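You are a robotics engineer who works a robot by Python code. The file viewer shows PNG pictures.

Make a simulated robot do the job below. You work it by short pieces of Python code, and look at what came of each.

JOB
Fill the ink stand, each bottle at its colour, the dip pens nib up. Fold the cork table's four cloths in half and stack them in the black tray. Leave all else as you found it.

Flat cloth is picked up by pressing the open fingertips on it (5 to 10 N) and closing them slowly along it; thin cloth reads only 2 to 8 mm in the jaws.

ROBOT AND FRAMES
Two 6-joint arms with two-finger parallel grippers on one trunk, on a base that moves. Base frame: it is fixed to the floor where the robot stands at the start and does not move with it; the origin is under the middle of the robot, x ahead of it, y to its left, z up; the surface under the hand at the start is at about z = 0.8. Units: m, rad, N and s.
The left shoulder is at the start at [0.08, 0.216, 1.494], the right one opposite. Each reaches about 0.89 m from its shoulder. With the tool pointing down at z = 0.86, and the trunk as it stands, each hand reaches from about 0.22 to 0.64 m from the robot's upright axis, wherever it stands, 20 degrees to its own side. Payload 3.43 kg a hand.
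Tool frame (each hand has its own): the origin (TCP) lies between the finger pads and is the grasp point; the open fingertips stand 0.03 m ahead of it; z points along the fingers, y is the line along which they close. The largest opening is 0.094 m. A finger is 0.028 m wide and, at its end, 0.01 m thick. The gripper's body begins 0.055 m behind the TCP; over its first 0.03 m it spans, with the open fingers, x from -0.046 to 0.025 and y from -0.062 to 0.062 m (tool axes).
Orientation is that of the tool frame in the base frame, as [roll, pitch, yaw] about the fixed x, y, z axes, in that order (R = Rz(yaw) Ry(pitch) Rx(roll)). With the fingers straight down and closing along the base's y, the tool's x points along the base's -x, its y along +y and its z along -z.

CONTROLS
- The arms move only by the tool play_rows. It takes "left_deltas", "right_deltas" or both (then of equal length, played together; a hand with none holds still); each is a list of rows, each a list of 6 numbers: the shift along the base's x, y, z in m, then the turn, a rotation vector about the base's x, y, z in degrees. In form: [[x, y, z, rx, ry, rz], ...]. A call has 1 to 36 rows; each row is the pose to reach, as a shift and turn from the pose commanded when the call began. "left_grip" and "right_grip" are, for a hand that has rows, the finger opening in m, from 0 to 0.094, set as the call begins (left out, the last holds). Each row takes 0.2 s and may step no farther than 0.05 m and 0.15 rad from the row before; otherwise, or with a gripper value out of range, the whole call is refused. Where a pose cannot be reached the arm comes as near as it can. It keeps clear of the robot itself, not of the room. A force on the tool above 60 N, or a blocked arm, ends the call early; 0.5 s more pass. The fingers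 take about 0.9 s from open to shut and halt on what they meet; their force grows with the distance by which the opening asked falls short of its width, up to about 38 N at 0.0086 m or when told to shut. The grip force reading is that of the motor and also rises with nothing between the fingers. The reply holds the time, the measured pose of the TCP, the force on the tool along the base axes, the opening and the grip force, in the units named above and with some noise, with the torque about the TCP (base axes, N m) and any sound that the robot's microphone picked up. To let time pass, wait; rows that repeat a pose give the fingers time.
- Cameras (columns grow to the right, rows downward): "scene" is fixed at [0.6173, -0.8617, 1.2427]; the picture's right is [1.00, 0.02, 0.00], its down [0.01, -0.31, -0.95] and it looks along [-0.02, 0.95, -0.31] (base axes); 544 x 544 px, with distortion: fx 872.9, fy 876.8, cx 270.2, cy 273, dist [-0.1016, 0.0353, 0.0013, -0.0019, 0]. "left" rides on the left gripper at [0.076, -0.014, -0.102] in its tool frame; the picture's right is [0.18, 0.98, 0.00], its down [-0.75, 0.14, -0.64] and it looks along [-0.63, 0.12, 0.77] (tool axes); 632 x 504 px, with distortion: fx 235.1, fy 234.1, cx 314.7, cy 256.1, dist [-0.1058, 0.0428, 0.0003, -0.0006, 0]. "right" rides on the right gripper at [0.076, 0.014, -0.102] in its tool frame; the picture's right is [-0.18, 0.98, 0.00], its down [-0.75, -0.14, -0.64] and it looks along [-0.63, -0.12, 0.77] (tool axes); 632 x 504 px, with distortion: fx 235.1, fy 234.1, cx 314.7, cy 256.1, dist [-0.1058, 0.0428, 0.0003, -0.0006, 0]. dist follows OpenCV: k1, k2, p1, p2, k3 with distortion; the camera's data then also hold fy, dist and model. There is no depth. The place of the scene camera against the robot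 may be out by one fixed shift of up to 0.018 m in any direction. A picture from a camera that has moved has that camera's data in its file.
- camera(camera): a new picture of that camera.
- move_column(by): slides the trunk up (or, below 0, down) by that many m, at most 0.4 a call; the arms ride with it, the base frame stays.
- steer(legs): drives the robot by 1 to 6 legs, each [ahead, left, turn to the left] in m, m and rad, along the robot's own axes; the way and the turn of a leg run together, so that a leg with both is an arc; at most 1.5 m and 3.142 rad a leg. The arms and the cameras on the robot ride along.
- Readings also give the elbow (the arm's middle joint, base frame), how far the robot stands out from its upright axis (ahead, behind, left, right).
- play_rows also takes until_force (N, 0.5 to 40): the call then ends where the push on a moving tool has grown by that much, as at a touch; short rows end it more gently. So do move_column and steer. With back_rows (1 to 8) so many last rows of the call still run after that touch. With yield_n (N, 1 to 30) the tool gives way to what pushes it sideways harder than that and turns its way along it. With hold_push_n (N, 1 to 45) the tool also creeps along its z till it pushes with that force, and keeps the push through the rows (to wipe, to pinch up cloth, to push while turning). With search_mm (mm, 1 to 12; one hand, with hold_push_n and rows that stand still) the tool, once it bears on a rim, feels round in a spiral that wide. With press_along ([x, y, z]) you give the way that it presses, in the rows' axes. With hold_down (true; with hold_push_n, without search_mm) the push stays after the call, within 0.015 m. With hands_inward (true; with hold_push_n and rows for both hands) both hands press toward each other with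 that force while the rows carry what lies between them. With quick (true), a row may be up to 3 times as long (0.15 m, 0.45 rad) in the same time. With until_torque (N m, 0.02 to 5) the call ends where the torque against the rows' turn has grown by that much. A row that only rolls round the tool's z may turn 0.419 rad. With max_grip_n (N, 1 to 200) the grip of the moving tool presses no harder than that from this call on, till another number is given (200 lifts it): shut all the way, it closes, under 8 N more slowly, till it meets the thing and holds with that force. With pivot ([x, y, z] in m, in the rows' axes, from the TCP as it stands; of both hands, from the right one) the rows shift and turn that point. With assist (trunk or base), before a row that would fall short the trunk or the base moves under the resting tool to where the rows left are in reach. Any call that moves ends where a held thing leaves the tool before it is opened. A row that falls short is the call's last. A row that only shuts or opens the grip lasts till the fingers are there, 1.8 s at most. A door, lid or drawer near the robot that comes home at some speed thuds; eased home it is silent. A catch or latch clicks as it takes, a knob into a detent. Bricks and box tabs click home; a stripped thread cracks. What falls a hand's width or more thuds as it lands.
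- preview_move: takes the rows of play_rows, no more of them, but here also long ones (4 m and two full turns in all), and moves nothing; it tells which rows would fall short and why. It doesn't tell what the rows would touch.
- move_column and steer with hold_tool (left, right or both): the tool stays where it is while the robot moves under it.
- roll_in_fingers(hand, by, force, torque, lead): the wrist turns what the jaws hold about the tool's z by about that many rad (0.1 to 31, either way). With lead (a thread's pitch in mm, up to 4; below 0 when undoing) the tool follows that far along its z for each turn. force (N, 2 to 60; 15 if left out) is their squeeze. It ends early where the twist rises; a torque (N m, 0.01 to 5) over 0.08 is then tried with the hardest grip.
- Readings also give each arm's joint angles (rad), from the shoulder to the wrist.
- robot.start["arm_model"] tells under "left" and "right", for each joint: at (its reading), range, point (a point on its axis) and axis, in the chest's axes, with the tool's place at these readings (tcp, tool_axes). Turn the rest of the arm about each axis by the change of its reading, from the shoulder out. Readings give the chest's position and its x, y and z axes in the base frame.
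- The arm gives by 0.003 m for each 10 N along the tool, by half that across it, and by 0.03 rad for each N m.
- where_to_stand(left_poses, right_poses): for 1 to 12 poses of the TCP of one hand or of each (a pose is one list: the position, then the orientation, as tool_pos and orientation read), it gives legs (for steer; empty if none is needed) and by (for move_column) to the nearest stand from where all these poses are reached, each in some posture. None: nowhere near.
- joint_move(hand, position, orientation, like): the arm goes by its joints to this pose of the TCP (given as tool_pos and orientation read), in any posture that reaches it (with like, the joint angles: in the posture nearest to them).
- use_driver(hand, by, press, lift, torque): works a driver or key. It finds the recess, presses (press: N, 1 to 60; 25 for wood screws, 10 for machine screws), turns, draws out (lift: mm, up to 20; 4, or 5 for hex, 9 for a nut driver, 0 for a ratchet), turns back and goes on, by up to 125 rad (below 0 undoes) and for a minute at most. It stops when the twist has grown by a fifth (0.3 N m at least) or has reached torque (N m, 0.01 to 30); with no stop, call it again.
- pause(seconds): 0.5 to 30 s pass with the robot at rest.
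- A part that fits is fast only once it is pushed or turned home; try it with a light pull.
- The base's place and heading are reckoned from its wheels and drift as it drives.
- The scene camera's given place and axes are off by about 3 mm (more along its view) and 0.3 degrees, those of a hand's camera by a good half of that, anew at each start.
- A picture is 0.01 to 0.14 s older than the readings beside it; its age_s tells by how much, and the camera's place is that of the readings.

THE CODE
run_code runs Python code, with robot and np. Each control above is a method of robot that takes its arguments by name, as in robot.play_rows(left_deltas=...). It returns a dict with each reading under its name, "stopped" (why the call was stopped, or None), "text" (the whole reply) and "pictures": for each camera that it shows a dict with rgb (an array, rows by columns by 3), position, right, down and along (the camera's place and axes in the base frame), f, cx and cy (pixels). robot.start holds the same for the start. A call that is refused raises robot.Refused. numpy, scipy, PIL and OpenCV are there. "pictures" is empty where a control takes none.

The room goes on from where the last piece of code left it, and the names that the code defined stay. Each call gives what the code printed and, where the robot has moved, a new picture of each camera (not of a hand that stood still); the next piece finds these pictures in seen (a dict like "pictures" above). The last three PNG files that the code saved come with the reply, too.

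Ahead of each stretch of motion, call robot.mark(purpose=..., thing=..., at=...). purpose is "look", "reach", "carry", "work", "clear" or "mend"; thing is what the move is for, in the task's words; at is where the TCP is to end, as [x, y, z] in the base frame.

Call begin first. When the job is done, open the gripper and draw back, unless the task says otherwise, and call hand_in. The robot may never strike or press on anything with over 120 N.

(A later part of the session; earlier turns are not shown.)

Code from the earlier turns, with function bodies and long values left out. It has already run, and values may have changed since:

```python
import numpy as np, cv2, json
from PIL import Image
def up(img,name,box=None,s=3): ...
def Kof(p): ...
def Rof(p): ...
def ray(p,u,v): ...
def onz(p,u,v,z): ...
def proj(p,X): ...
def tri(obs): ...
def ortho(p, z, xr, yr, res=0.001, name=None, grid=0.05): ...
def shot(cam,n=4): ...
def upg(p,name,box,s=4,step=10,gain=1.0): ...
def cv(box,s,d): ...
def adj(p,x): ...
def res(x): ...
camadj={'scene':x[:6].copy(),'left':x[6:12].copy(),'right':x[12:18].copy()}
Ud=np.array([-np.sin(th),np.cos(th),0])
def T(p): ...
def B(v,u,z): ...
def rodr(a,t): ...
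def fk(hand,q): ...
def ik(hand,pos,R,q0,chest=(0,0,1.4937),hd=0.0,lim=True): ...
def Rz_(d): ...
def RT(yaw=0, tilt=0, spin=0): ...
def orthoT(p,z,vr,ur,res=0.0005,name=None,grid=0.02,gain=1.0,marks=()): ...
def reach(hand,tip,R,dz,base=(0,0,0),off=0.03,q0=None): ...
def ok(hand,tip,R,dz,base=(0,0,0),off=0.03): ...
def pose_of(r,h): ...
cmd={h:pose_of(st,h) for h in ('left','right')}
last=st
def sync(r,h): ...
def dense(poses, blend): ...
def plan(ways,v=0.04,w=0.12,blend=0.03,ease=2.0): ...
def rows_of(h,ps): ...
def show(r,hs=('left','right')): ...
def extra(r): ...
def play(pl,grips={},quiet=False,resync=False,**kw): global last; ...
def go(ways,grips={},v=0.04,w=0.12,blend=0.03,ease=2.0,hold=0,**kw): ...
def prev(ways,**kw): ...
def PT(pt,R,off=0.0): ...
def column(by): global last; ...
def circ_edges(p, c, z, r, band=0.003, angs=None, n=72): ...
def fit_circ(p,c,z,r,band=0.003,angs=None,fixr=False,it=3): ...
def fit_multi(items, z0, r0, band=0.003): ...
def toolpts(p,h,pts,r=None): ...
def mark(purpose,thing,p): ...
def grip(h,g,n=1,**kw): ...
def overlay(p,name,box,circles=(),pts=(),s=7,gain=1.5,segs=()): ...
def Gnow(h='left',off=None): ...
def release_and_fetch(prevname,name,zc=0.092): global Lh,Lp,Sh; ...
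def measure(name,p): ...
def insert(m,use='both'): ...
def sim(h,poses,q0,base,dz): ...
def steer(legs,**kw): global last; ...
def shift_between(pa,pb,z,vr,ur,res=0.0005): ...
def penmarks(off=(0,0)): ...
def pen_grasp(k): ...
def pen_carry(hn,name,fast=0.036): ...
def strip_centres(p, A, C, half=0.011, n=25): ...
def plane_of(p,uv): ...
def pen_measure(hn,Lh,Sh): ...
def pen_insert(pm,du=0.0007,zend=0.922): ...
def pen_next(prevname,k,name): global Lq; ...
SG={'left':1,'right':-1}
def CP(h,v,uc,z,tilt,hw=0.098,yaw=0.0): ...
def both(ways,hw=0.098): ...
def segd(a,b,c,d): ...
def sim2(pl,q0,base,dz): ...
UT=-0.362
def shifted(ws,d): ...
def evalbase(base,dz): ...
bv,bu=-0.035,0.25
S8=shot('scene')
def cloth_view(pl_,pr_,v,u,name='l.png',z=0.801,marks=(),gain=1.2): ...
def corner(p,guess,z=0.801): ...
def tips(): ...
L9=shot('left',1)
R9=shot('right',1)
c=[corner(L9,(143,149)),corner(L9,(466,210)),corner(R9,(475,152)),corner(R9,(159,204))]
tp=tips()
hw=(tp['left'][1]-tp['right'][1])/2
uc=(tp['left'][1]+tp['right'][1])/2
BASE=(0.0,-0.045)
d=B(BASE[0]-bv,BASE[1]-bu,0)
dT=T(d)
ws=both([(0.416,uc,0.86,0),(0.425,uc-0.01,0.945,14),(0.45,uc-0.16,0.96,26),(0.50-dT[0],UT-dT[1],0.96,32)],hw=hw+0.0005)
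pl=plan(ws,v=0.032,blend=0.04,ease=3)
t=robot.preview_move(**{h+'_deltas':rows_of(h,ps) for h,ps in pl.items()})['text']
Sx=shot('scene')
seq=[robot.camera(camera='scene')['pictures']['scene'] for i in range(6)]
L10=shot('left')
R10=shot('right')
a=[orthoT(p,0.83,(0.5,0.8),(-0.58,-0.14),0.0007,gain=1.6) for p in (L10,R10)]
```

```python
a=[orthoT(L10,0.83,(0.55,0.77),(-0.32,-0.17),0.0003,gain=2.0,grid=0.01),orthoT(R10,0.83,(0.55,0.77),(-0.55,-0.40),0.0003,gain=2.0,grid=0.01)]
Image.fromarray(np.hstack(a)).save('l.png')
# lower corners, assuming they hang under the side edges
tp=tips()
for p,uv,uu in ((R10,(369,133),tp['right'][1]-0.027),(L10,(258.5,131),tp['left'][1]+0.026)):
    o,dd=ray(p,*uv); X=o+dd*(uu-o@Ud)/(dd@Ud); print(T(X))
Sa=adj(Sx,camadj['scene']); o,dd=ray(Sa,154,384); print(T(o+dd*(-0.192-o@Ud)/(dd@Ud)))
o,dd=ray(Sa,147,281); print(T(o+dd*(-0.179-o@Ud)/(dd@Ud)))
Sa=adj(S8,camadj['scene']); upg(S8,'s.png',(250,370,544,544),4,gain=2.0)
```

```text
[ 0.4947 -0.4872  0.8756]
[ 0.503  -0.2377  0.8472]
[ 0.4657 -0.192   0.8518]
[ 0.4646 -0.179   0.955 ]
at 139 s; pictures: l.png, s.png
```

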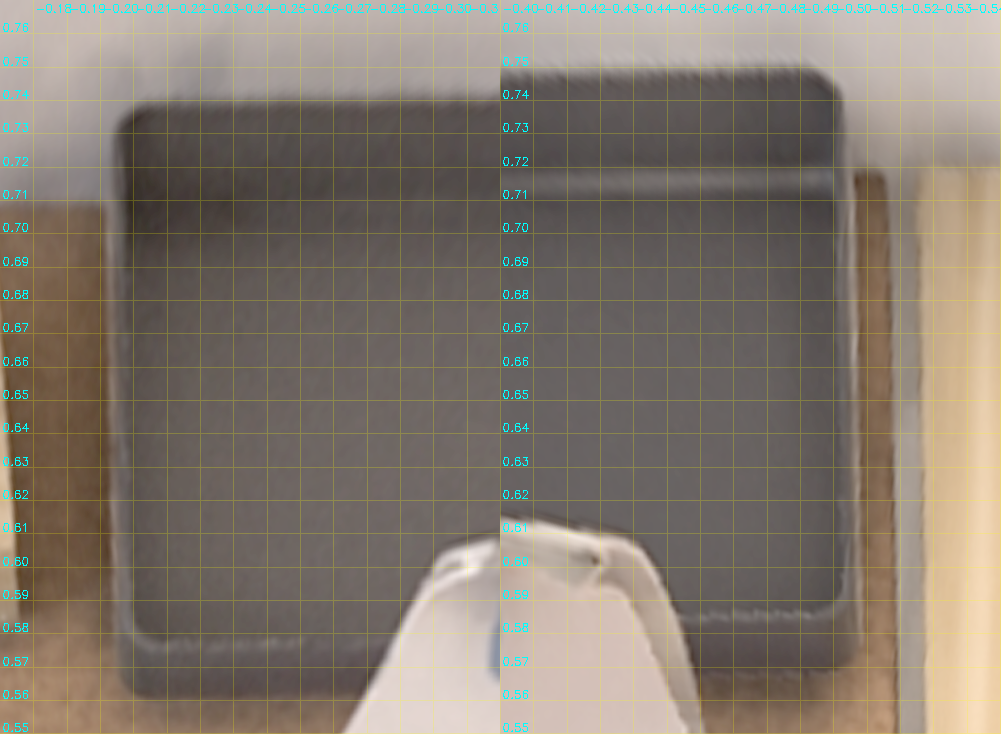

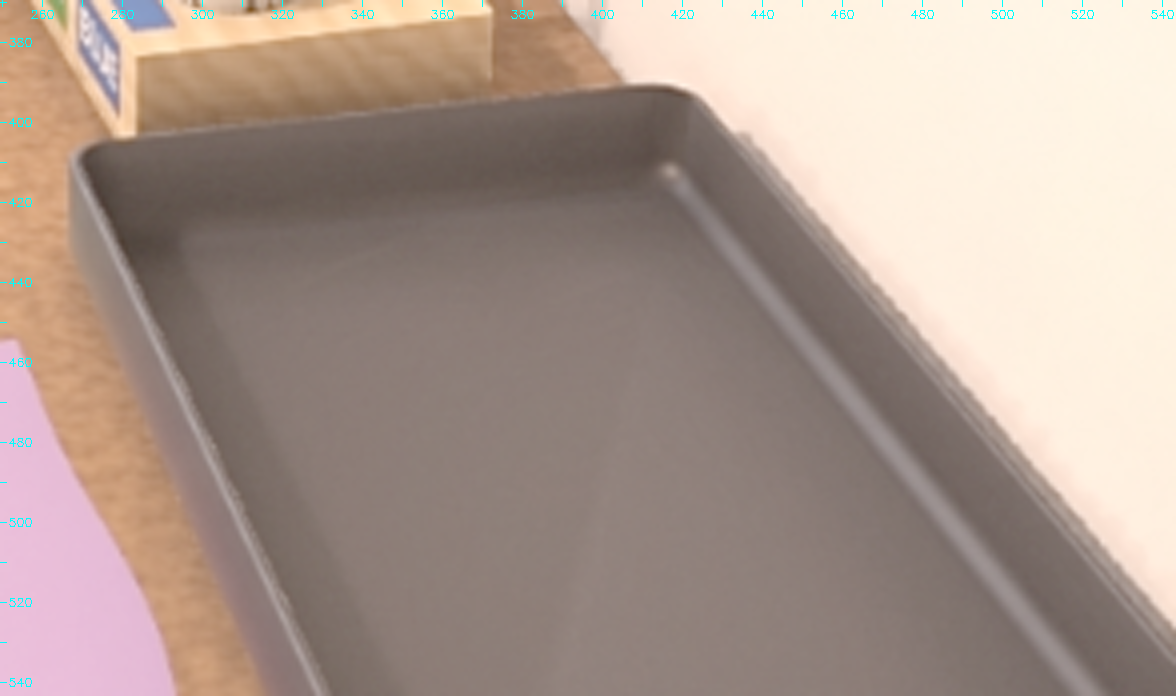

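```python
for h in SG: sync(last,h)
UT=-0.354; YT=1.5; FL=0.804
def basenow(): 
    c=T(np.array(last['chest position'])); return (c[0],c[1],np.degrees(last['robot x, y, heading'][2])),c[2]-1.4937
def check(pl):
    b_,dz=basenow(); print(sim2(pl,{h:last[h+'_joint angles'] for h in SG},b_,dz)[1])
    t=robot.preview_move(**{h+'_deltas':rows_of(h,ps) for h,ps in pl.items()})['text']; print(t[:500]); return 'every row' in t
HW=0.0982
ws=both([(0.60,UT,0.955,38,YT),(0.731,UT,0.955,45,YT),(0.731,UT,FL+0.108,45,YT)],hw=HW)
pl=plan(ws,v=0.028,blend=[0.03,0.015],ease=3)
if check(pl):
    mark('carry','white cloth',CP('left',0.62,UT,0.82,30)[0])
    r=play(pl)
    La_=shot('left',2);Ra_=shot('right',2);Sa_=shot('scene',2); print(tips())
    upg(Sa_,'s.png',(270,290,544,544),4,gain=1.5)
    upg(La_,'l.png',(200,60,400,260),5,gain=1.5);upg(Ra_,'r.png',(230,60,430,260),5,gain=1.5)
```

```text
n13 d0.177 | l e0.0000 elb0.56 w-1.62..-0.89 j7 0.7 step0.16 ez1.07 | r e0.0000 elb0.87 w-1.54..-0.80 j7 2.1 step0.15 ez1.04
every row is in reach
t 142.3 stopped None
  left T [ 0.7069 -0.2547  0.934 ] err [-0.7208  1.5382  0.7868] rot [-0.11 -0.04  0.18] F [1.1, -0.5, 0.9] gap 0.0023 gf 37.5
  right T [ 0.7127 -0.451   0.934 ] err [-0.0668  1.7211  0.7868] rot [-0.27 -0.08  0.21] F [1.1, -0.1, 0.1] gap 0.0022 gf 38.2
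   | left joints allow a turn about the tool's z of: [2.443, -3.491]
   | right joints allow a turn about the tool's z of: [5.061, -0.873]
{'left': array([ 0.7281, -0.2542,  0.9128]), 'right': array([ 0.7339, -0.4505,  0.9128])}
at 143 s; pictures: scene, right, left, s.png, l.png, r.png
```

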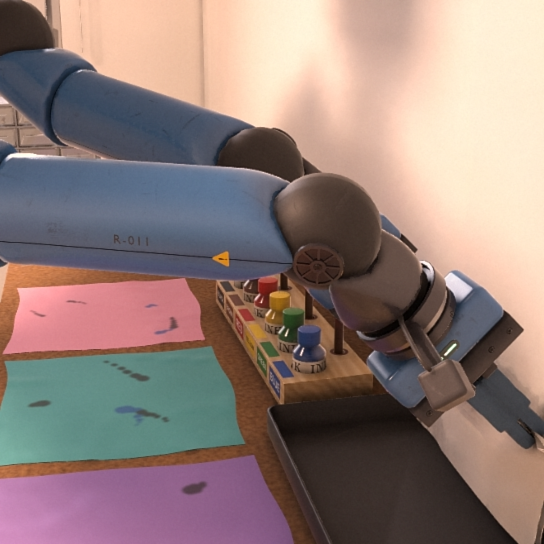

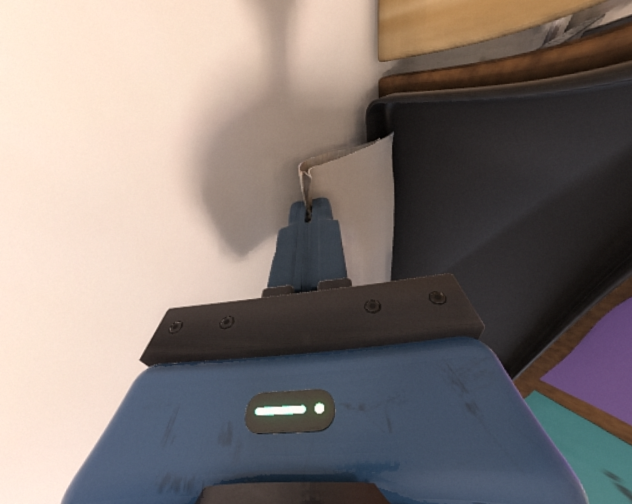

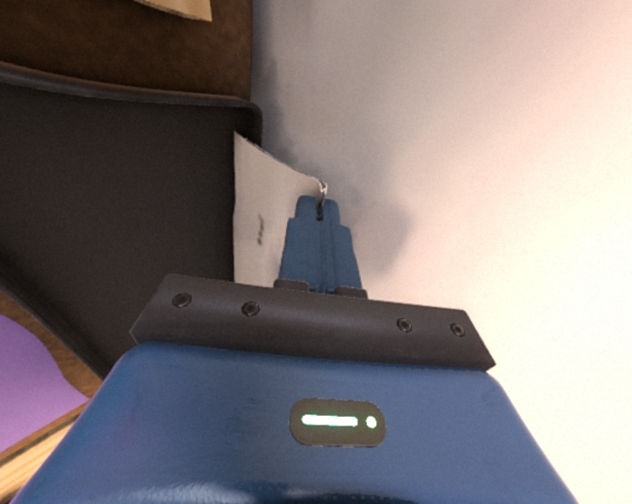

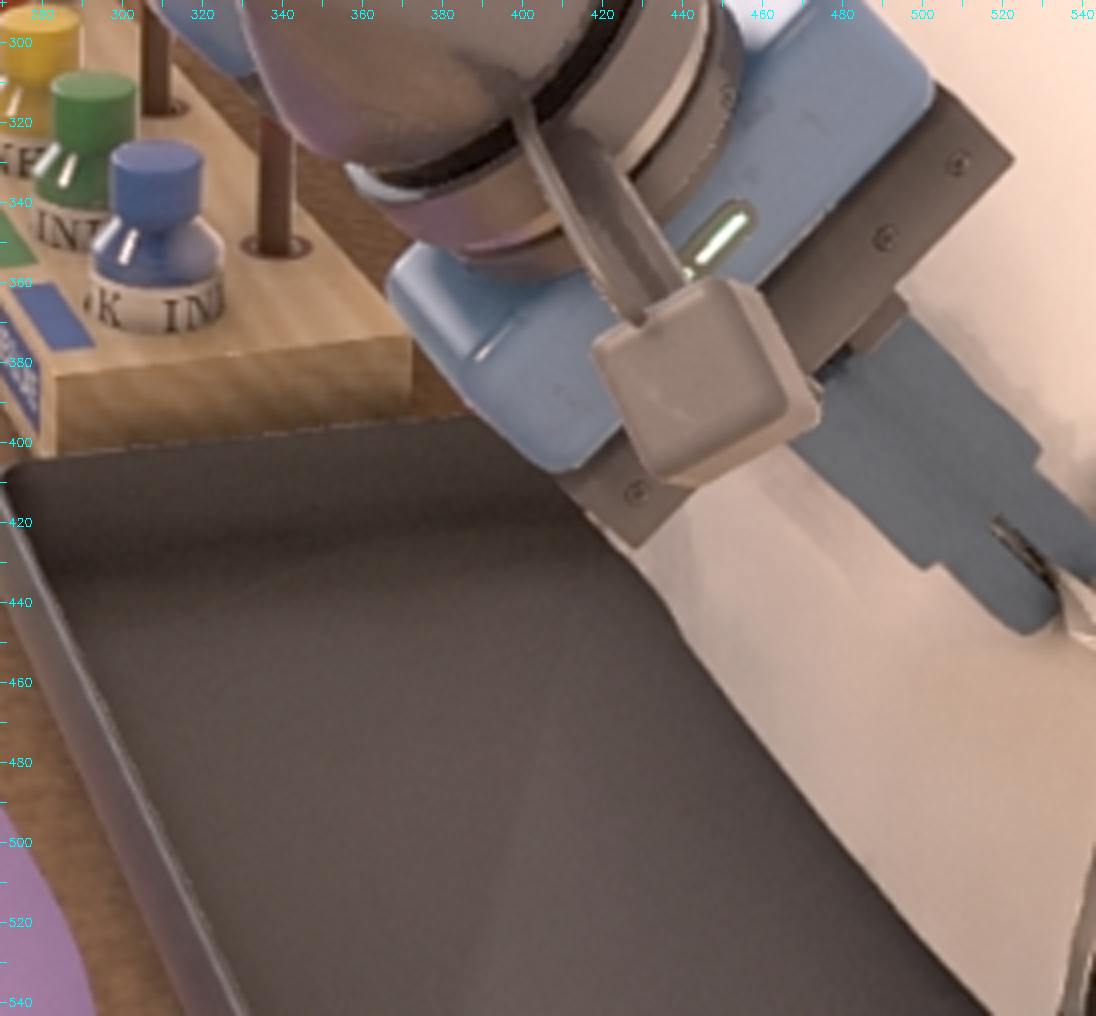

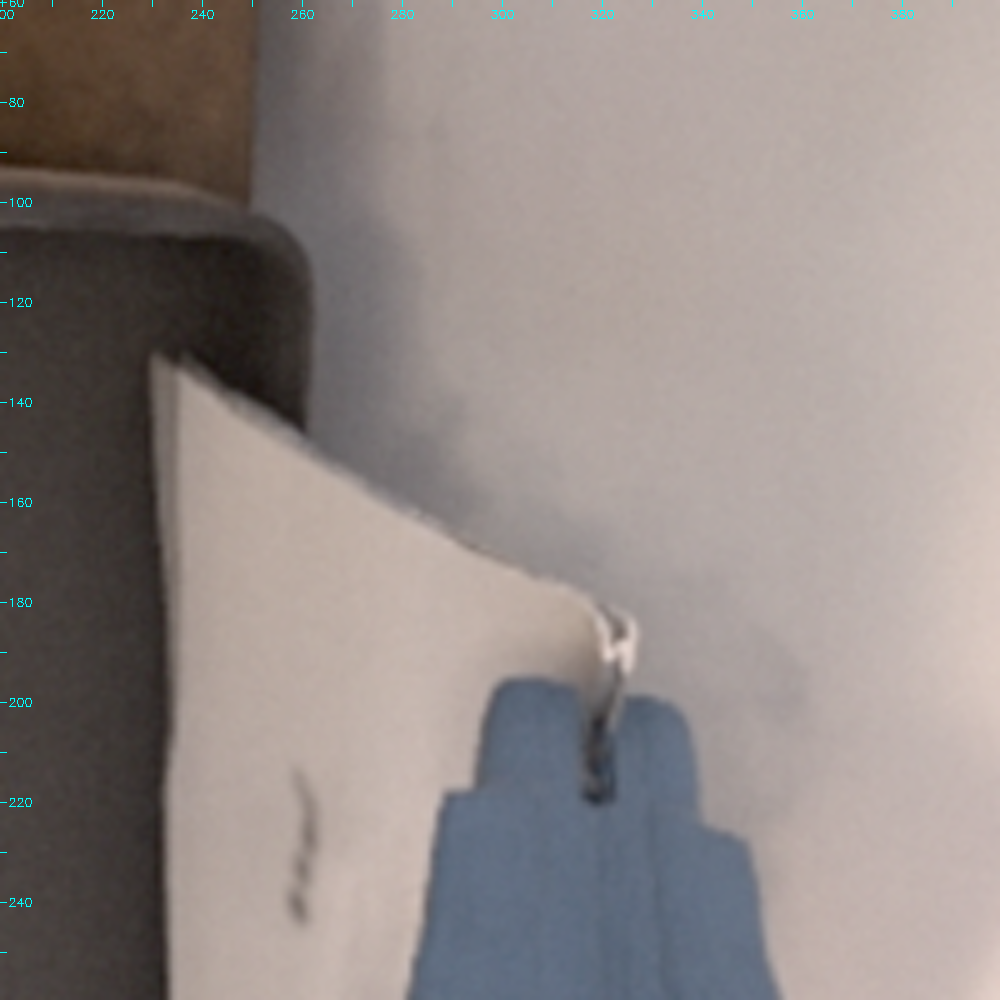

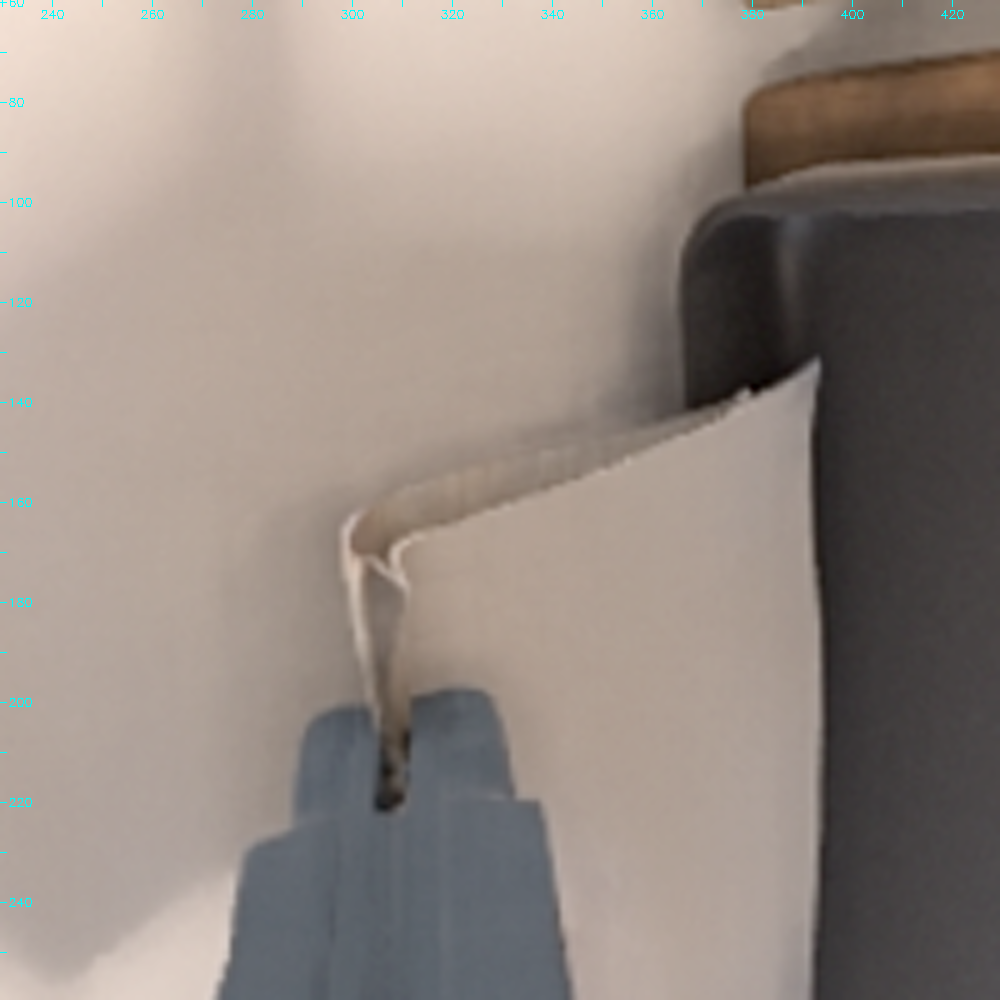

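```python
ws=both([(0.716,UT,FL+0.100,44,YT),(0.700,UT,FL+0.092,42,YT),(0.683,UT,FL+0.079,40,YT),(0.665,UT,FL+0.061,37,YT)],hw=HW)
r=go(ws,v=0.012,blend=0.008,ease=1.5)
La_=shot('left',1);Ra_=shot('right',1);Sa_=shot('scene',1); print(tips())
upg(Sa_,'s.png',(270,290,544,544),4,gain=1.5)
upg(La_,'l.png',(200,60,400,260),5,gain=1.5);upg(Ra_,'r.png',(230,60,430,260),5,gain=1.5)
```

```text
t 144.7 stopped None
  left T [ 0.6443 -0.2546  0.8893] err [-0.4739  1.6662  0.3409] rot [0.08 0.15 0.12] F [1.8, 0.4, 1.1] gap 0.0023 gf 38.0
  right T [ 0.6492 -0.4508  0.8896] err [-0.7198  1.749   0.6409] rot [-0.04  0.18  0.21] F [-0.4, -0.4, -1.0] gap 0.0022 gf 37.8
   | left joints allow a turn about the tool's z of: [2.443, -3.491]
   | right joints allow a turn about the tool's z of: [5.061, -0.873]
{'left': array([ 0.6623, -0.254 ,  0.8653]), 'right': array([ 0.6672, -0.4502,  0.8656])}
at 145 s; pictures: scene, right, left, s.png, l.png, r.png
```

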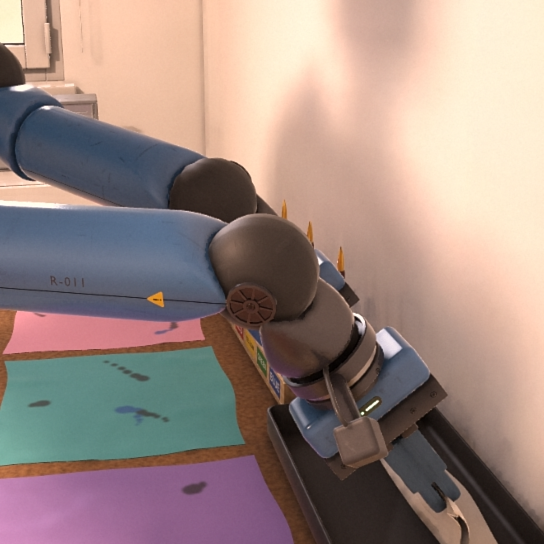

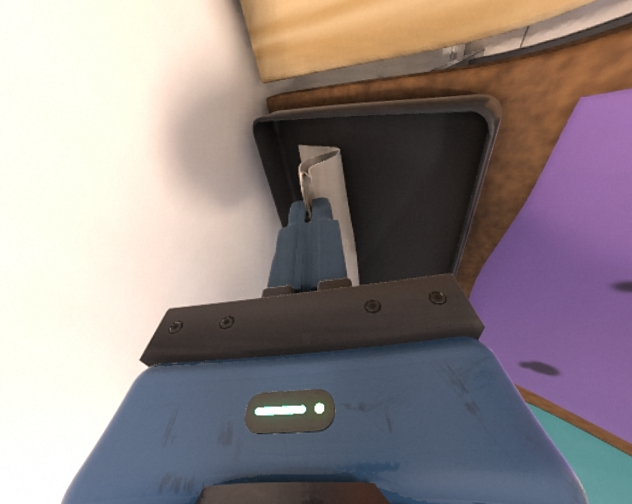

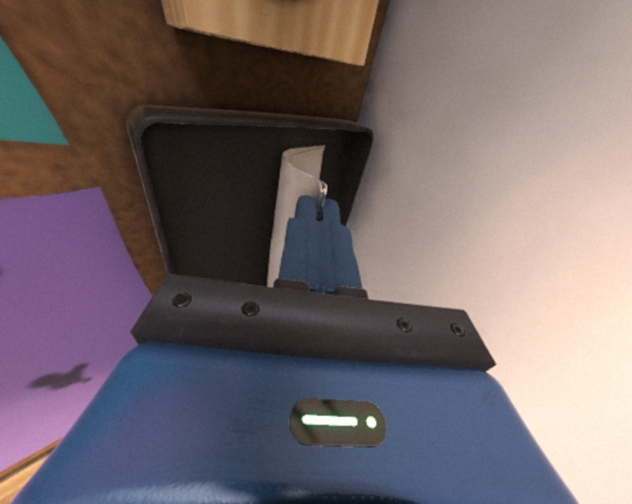

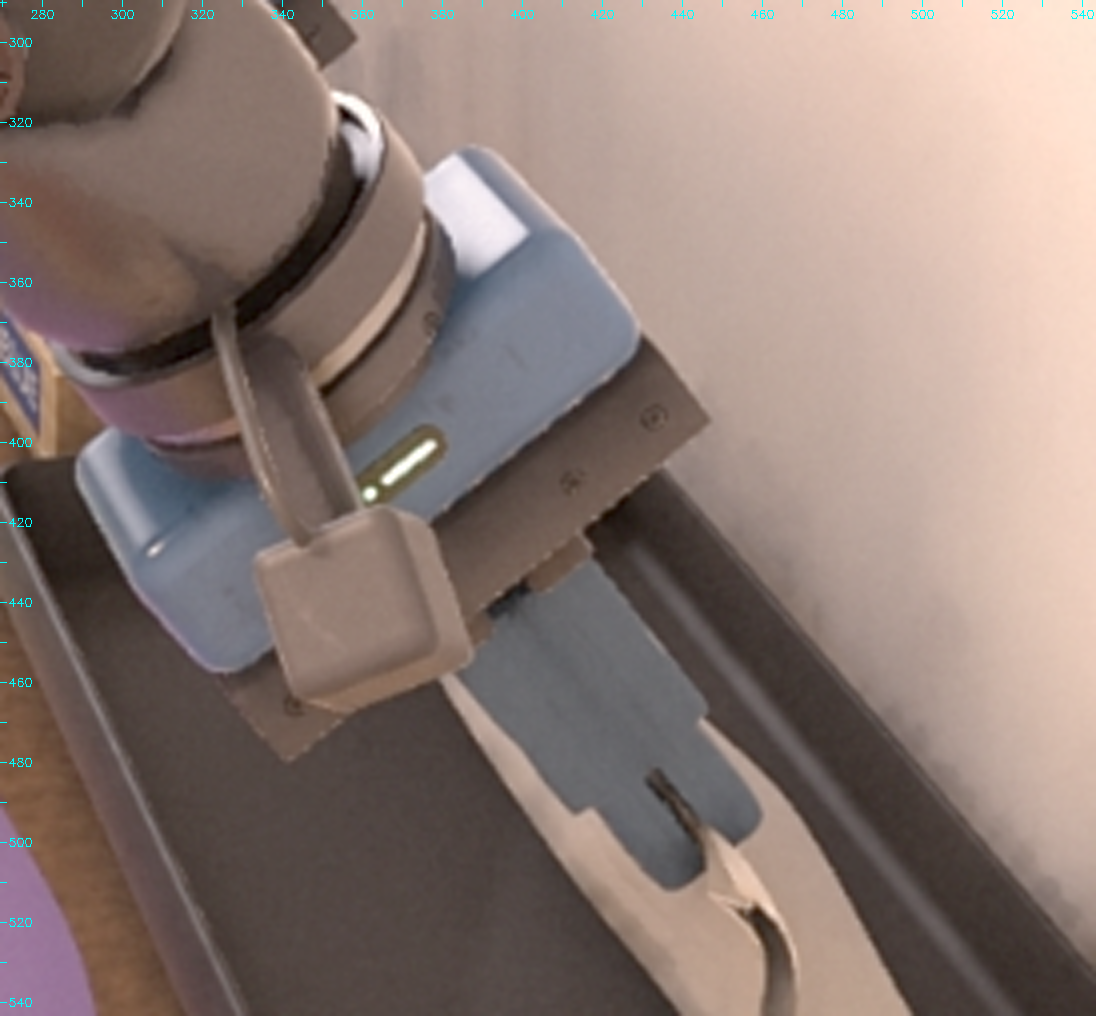

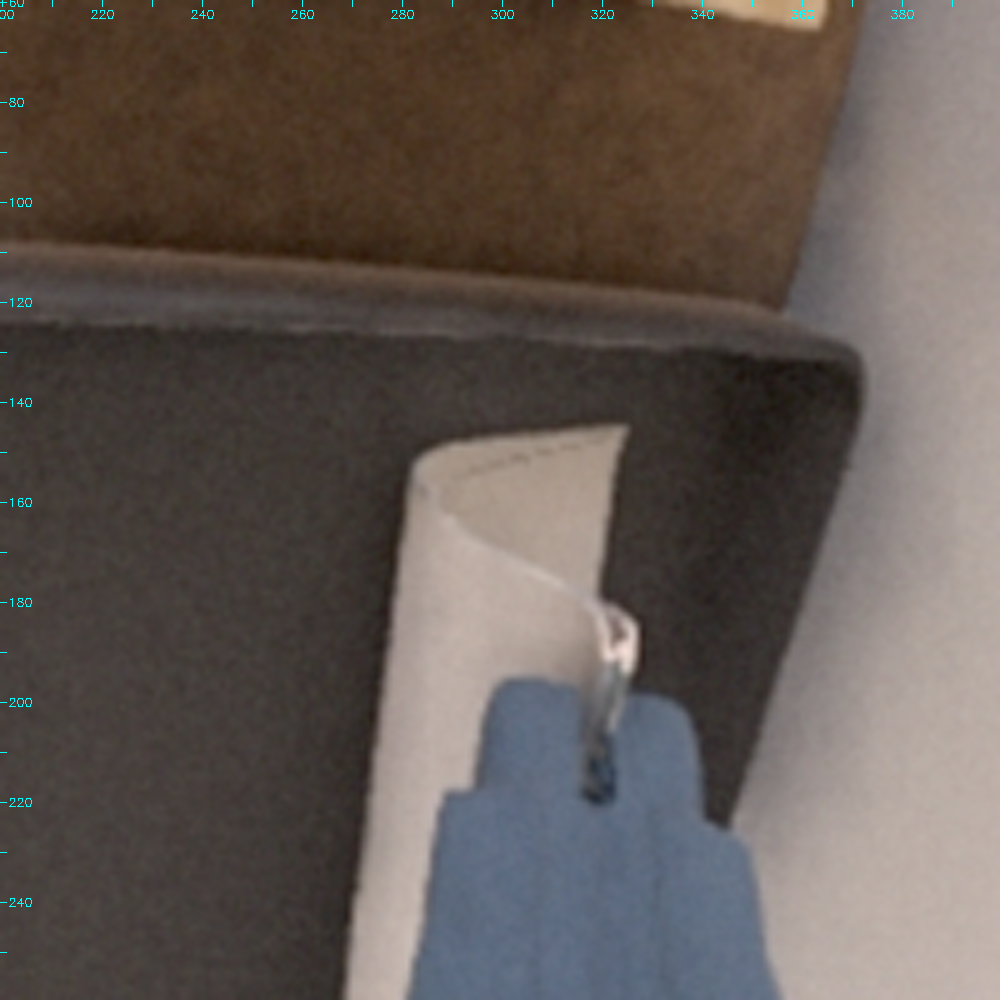

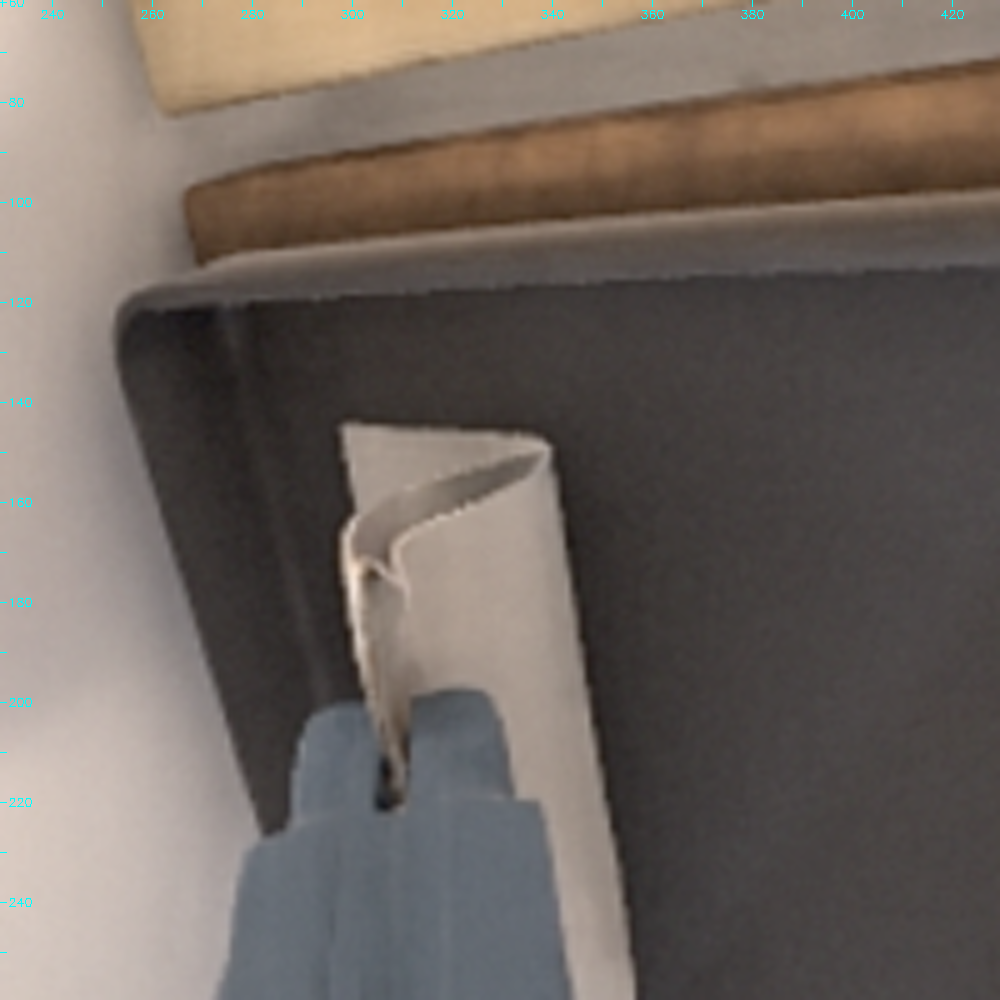

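```python
for z in (0.804,0.807,0.81): print(z,T(onz(La_,325,144.5,z)),T(onz(Ra_,298,144,z)))
a=[orthoT(La_,0.83,(0.55,0.77),(-0.32,-0.17),0.0003,gain=2.0,grid=0.01),orthoT(Ra_,0.83,(0.55,0.77),(-0.55,-0.40),0.0003,gain=2.0,grid=0.01)]
Image.fromarray(np.hstack(a)).save('l.png')
```

```text
0.804 [ 0.7134 -0.2261  0.804 ] [ 0.7263 -0.475   0.804 ]
0.807 [ 0.7107 -0.2252  0.807 ] [ 0.7236 -0.476   0.807 ]
0.81 [ 0.708  -0.2244  0.81  ] [ 0.7208 -0.477   0.81  ]
at 145 s; pictures: l.png
```

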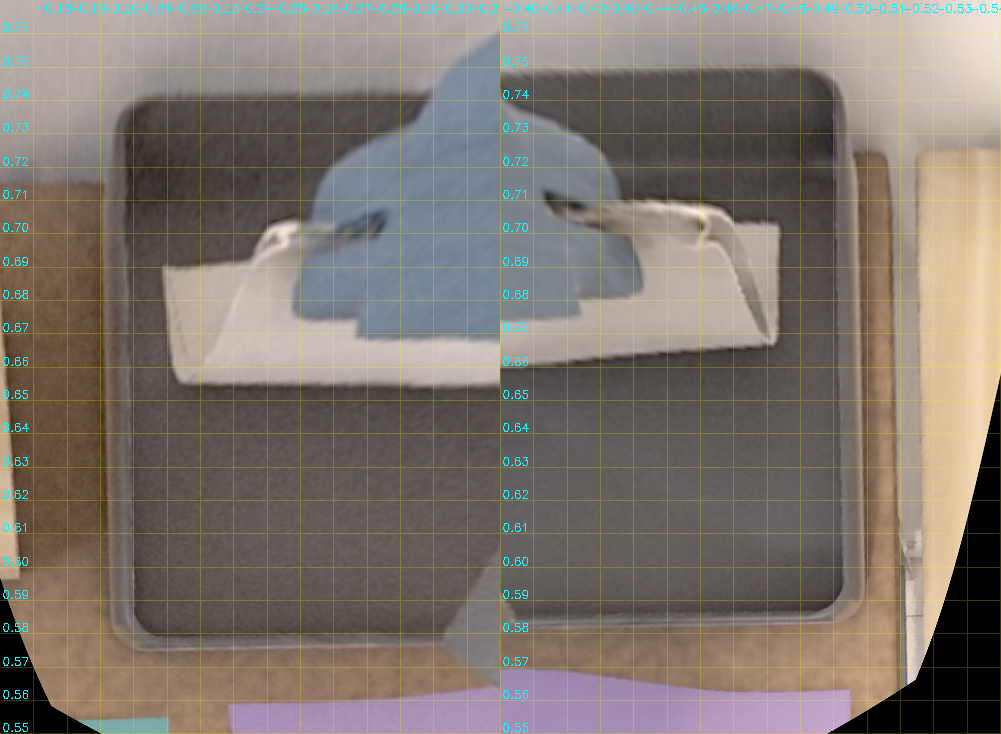

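```python
ws=both([(0.643,UT,FL+0.039,35,YT),(0.620,UT,FL+0.018,34,YT)],hw=HW)
r=go(ws,v=0.012,blend=0.008,ease=1.5)
Sa_=shot('scene',1);La_=shot('left',1);Ra_=shot('right',1)
mark('clear','white cloth',CP('left',0.585,UT,0.875,30)[0])
r=play({h:[cmd[h]] for h in SG},{'left':0.013,'right':0.013},quiet=True)
Sb_=shot('scene',1);Lb_=shot('left',1);Rb_=shot('right',1)
ws=both([(0.598,UT,FL+0.018+0.033,34,YT),(0.575,UT,0.90,26,YT)],hw=HW)
r=go(ws,v=0.016,blend=0.01,ease=1.5)
Sc_=shot('scene',2);Lc_=shot('left',2);Rc_=shot('right',2)
Image.fromarray(cv2.resize(np.hstack([p['rgb'][380:544,260:544] for p in (Sa_,Sb_,Sc_)]),None,fx=1.7,fy=1.7,interpolation=cv2.INTER_CUBIC)).save('s.png')
Image.fromarray(cv2.resize(np.vstack([np.hstack([p['rgb'][100:260,220:420] for p in ps]) for ps in ((La_,Lb_,Lc_),(Ra_,Rb_,Rc_))]),None,fx=2.4,fy=2.4,interpolation=cv2.INTER_CUBIC)).save('l.png')
```

```text
t 146.9 stopped None
  left T [ 0.6002 -0.2547  0.8468] err [-0.7977  1.4711 -0.0711] rot [ 0.24 -0.25  0.01] F [1.9, 0.1, 0.5] gap 0.0023 gf 38.3
  right T [ 0.6056 -0.4509  0.8474] err [-0.5437  1.654   0.5289] rot [-0.25 -0.19 -0.19] F [-1.1, 1.5, -0.4] gap 0.0022 gf 37.8
   | left joints allow a turn about the tool's z of: [2.443, -3.491]
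   | right joints allow a turn about the tool's z of: [5.061, -0.873]
t 154.1 stopped None
  left T [ 0.5591 -0.2541  0.9277] err [-0.5969  2.0046  0.7362] rot [-0.11 -0.25 -0.22] F [1.9, 0.3, -0.3] gap 0.0134 gf 0.1
  right T [ 0.5641 -0.4506  0.9277] err [-0.7429  1.7874  0.7362] rot [-0.34 -0.31  0.1 ] F [-0.3, -0.1, -0.1] gap 0.0133 gf 0.1
   | left joints allow a turn about the tool's z of: [2.269, -3.665]
   | right joints allow a turn about the tool's z of: [4.887, -0.873]
at 154 s; pictures: scene, right, left, s.png, l.png
```

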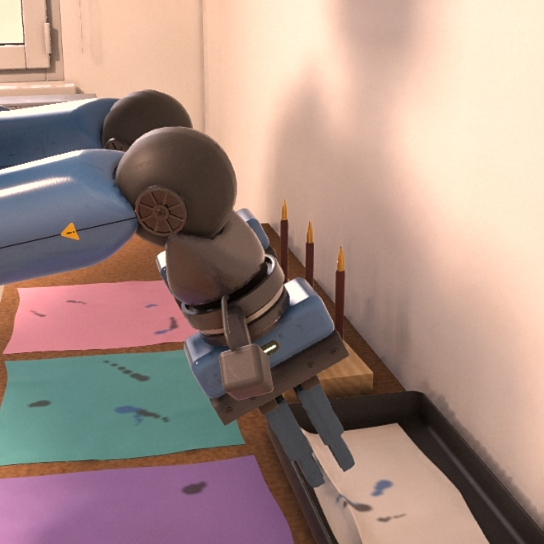

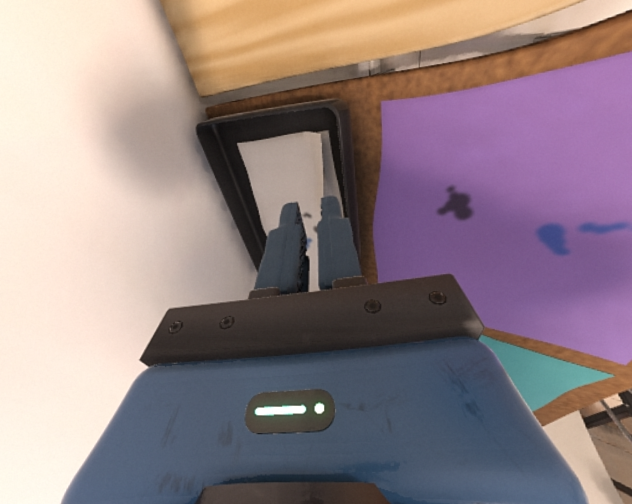

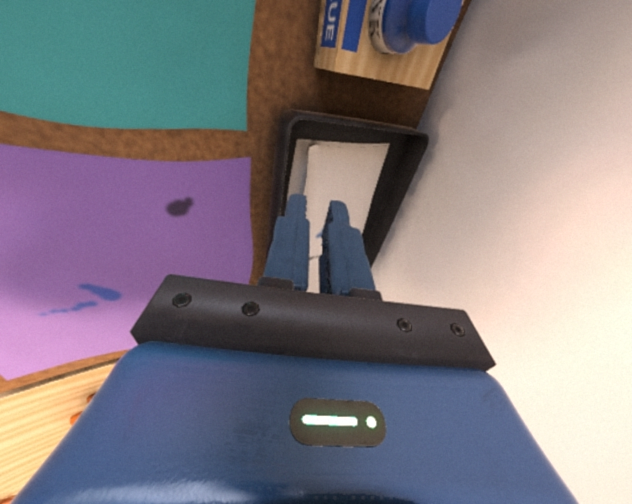

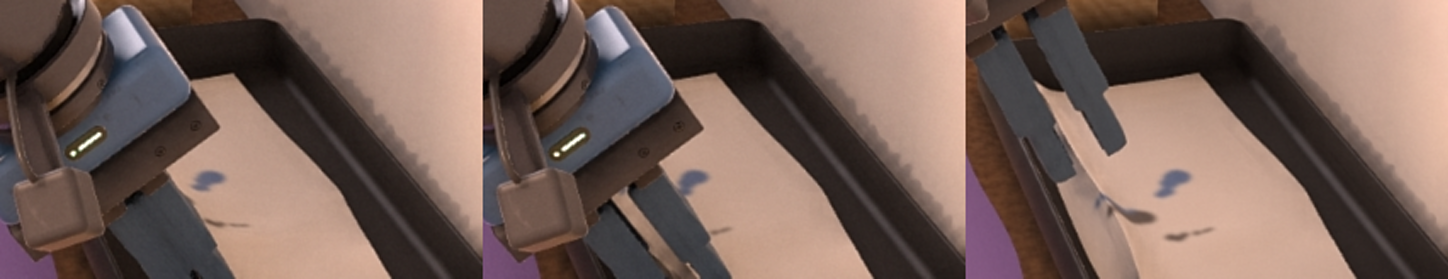

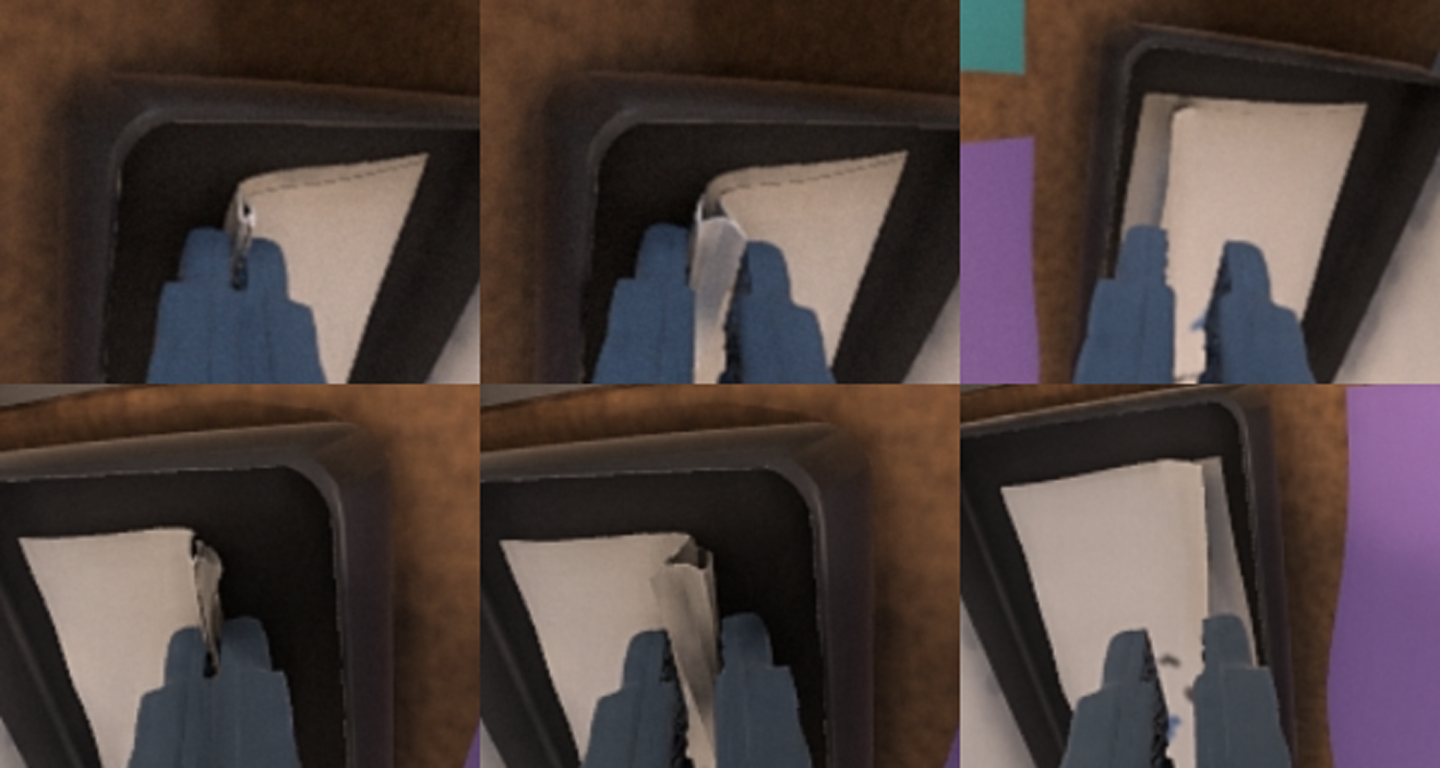

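```python
def tray_view(L,R,z,name='l.png',gain=1.3):
    a=[orthoT(L,z,(0.55,0.77),(-0.37,-0.18),0.0003,gain=gain,grid=0.02),orthoT(R,z,(0.55,0.77),(-0.53,-0.34),0.0003,gain=gain,grid=0.02)]
    Image.fromarray(np.hstack(a)).save(name)
tray_view(Lc_,Rc_,0.807)
upg(Sc_,'s.png',(270,390,520,544),5,gain=1.0)
cloth_view(L10,R10,0.428,-0.372,'r.png')
```

```text
at 154 s; pictures: l.png, s.png, r.png
```

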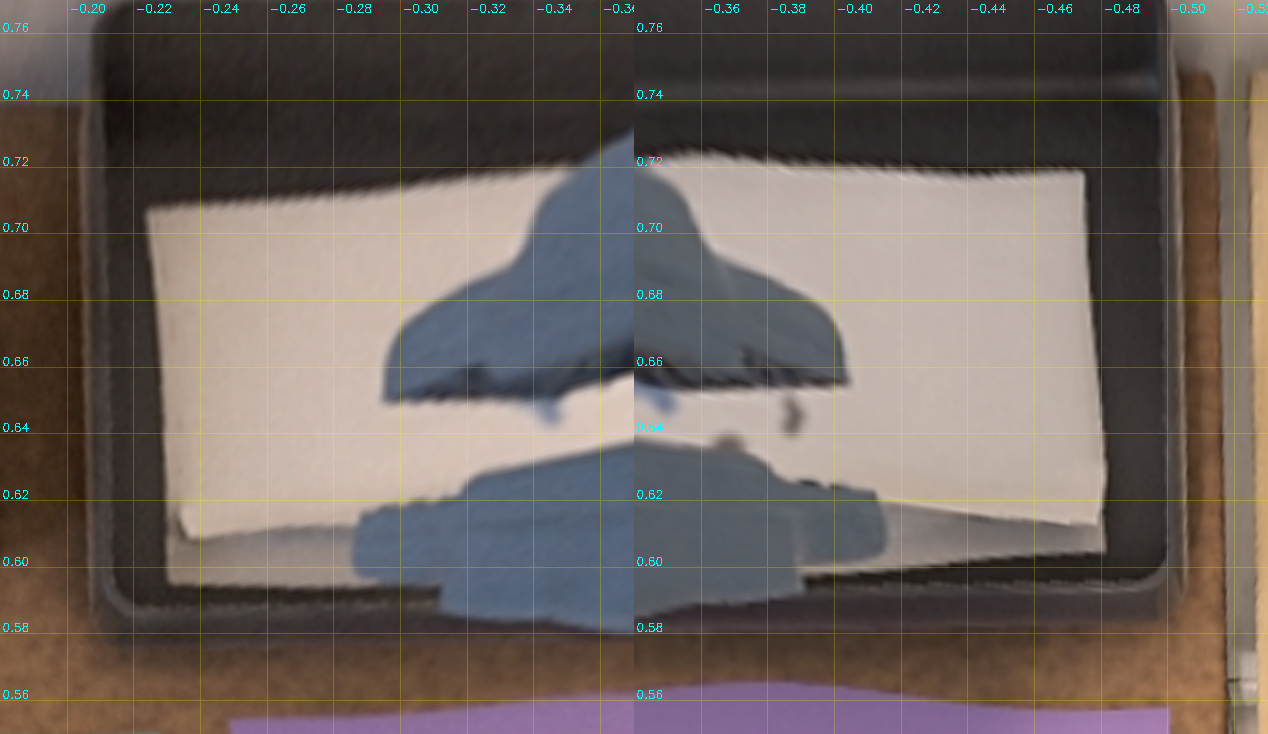

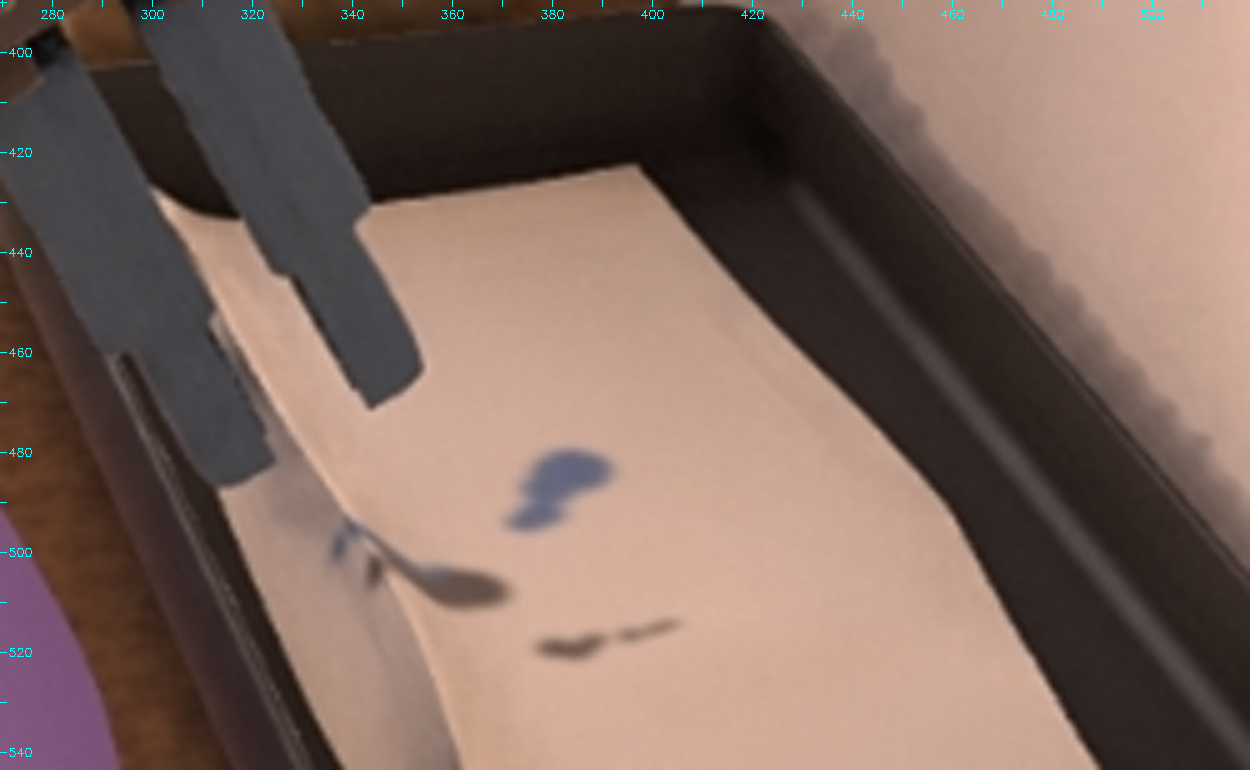

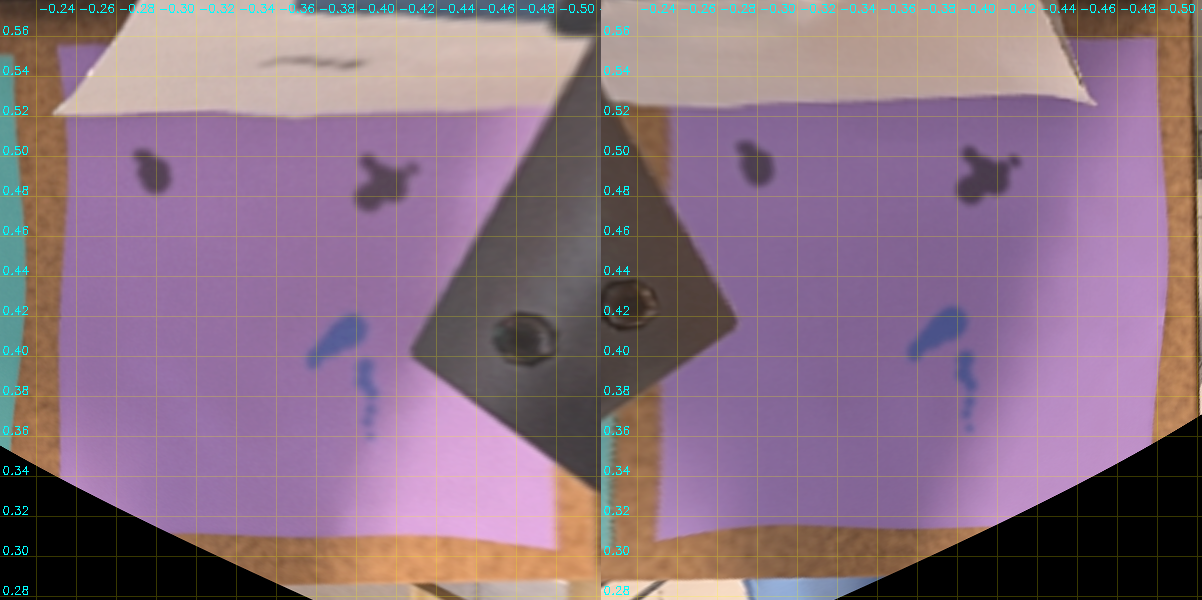

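```python
def pinch(name,v,u,via=(),yaw=0.0,vv=0.035):
    ws=both(list(via)+[(v,u,0.85,0,yaw),(v,u,0.804,0,yaw)],hw=0.098)
    pl=plan(ws,v=vv,blend=0.025,ease=2.5)
    assert check(pl)
    mark('reach',name,ws['left'][-1][0])
    r=play(pl,{'left':0.06,'right':0.06})
    assert r['stopped'] is None
def close_on(name):
    mark('work',name,cmd['left'][0])
    r=play({h:[cmd[h]]*4 for h in SG},hold_push_n=7,resync=True)
    r=play({h:[cmd[h]]*6 for h in SG},{'left':0.0,'right':0.0},hold_push_n=8,max_grip_n=30,resync=True)
    print(tips())
for h in SG: sync(last,h)
pinch('purple cloth',0.4325,-0.377)
Lq=shot('left',1);Rq=shot('right',1); print(tips())
cloth_view(Lq,Rq,0.43,-0.377,'r.png')
```

```text
n8 d0.175 | l e0.0000 elb0.99 w-1.64..-1.46 j7 0.7 step0.09 ez1.09 | r e0.0000 elb1.38 w-1.75..-1.42 j7 2.0 step0.09 ez1.05
every row is in reach
t 156.1 stopped None
  left T [ 0.4323 -0.2794  0.8334] err [-0.146  -0.4662 -0.6   ] rot [0.26 0.15 0.3 ] F [1.8, -0.7, -0.7] gap 0.0601 gf 0.1
  right T [ 0.4319 -0.4755  0.8343] err [-0.502  -0.5865  0.3   ] rot [ 0.26  0.15 -0.12] F [0.3, -0.5, 2.1] gap 0.0601 gf 0.1
   | left joints allow a turn about the tool's z of: [2.269, -3.491]
   | right joints allow a turn about the tool's z of: [5.061, -0.873]
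{'left': array([ 0.4322, -0.2793,  0.8034]), 'right': array([ 0.4318, -0.4753,  0.8043])}
at 156 s; pictures: scene, right, left, r.png
```

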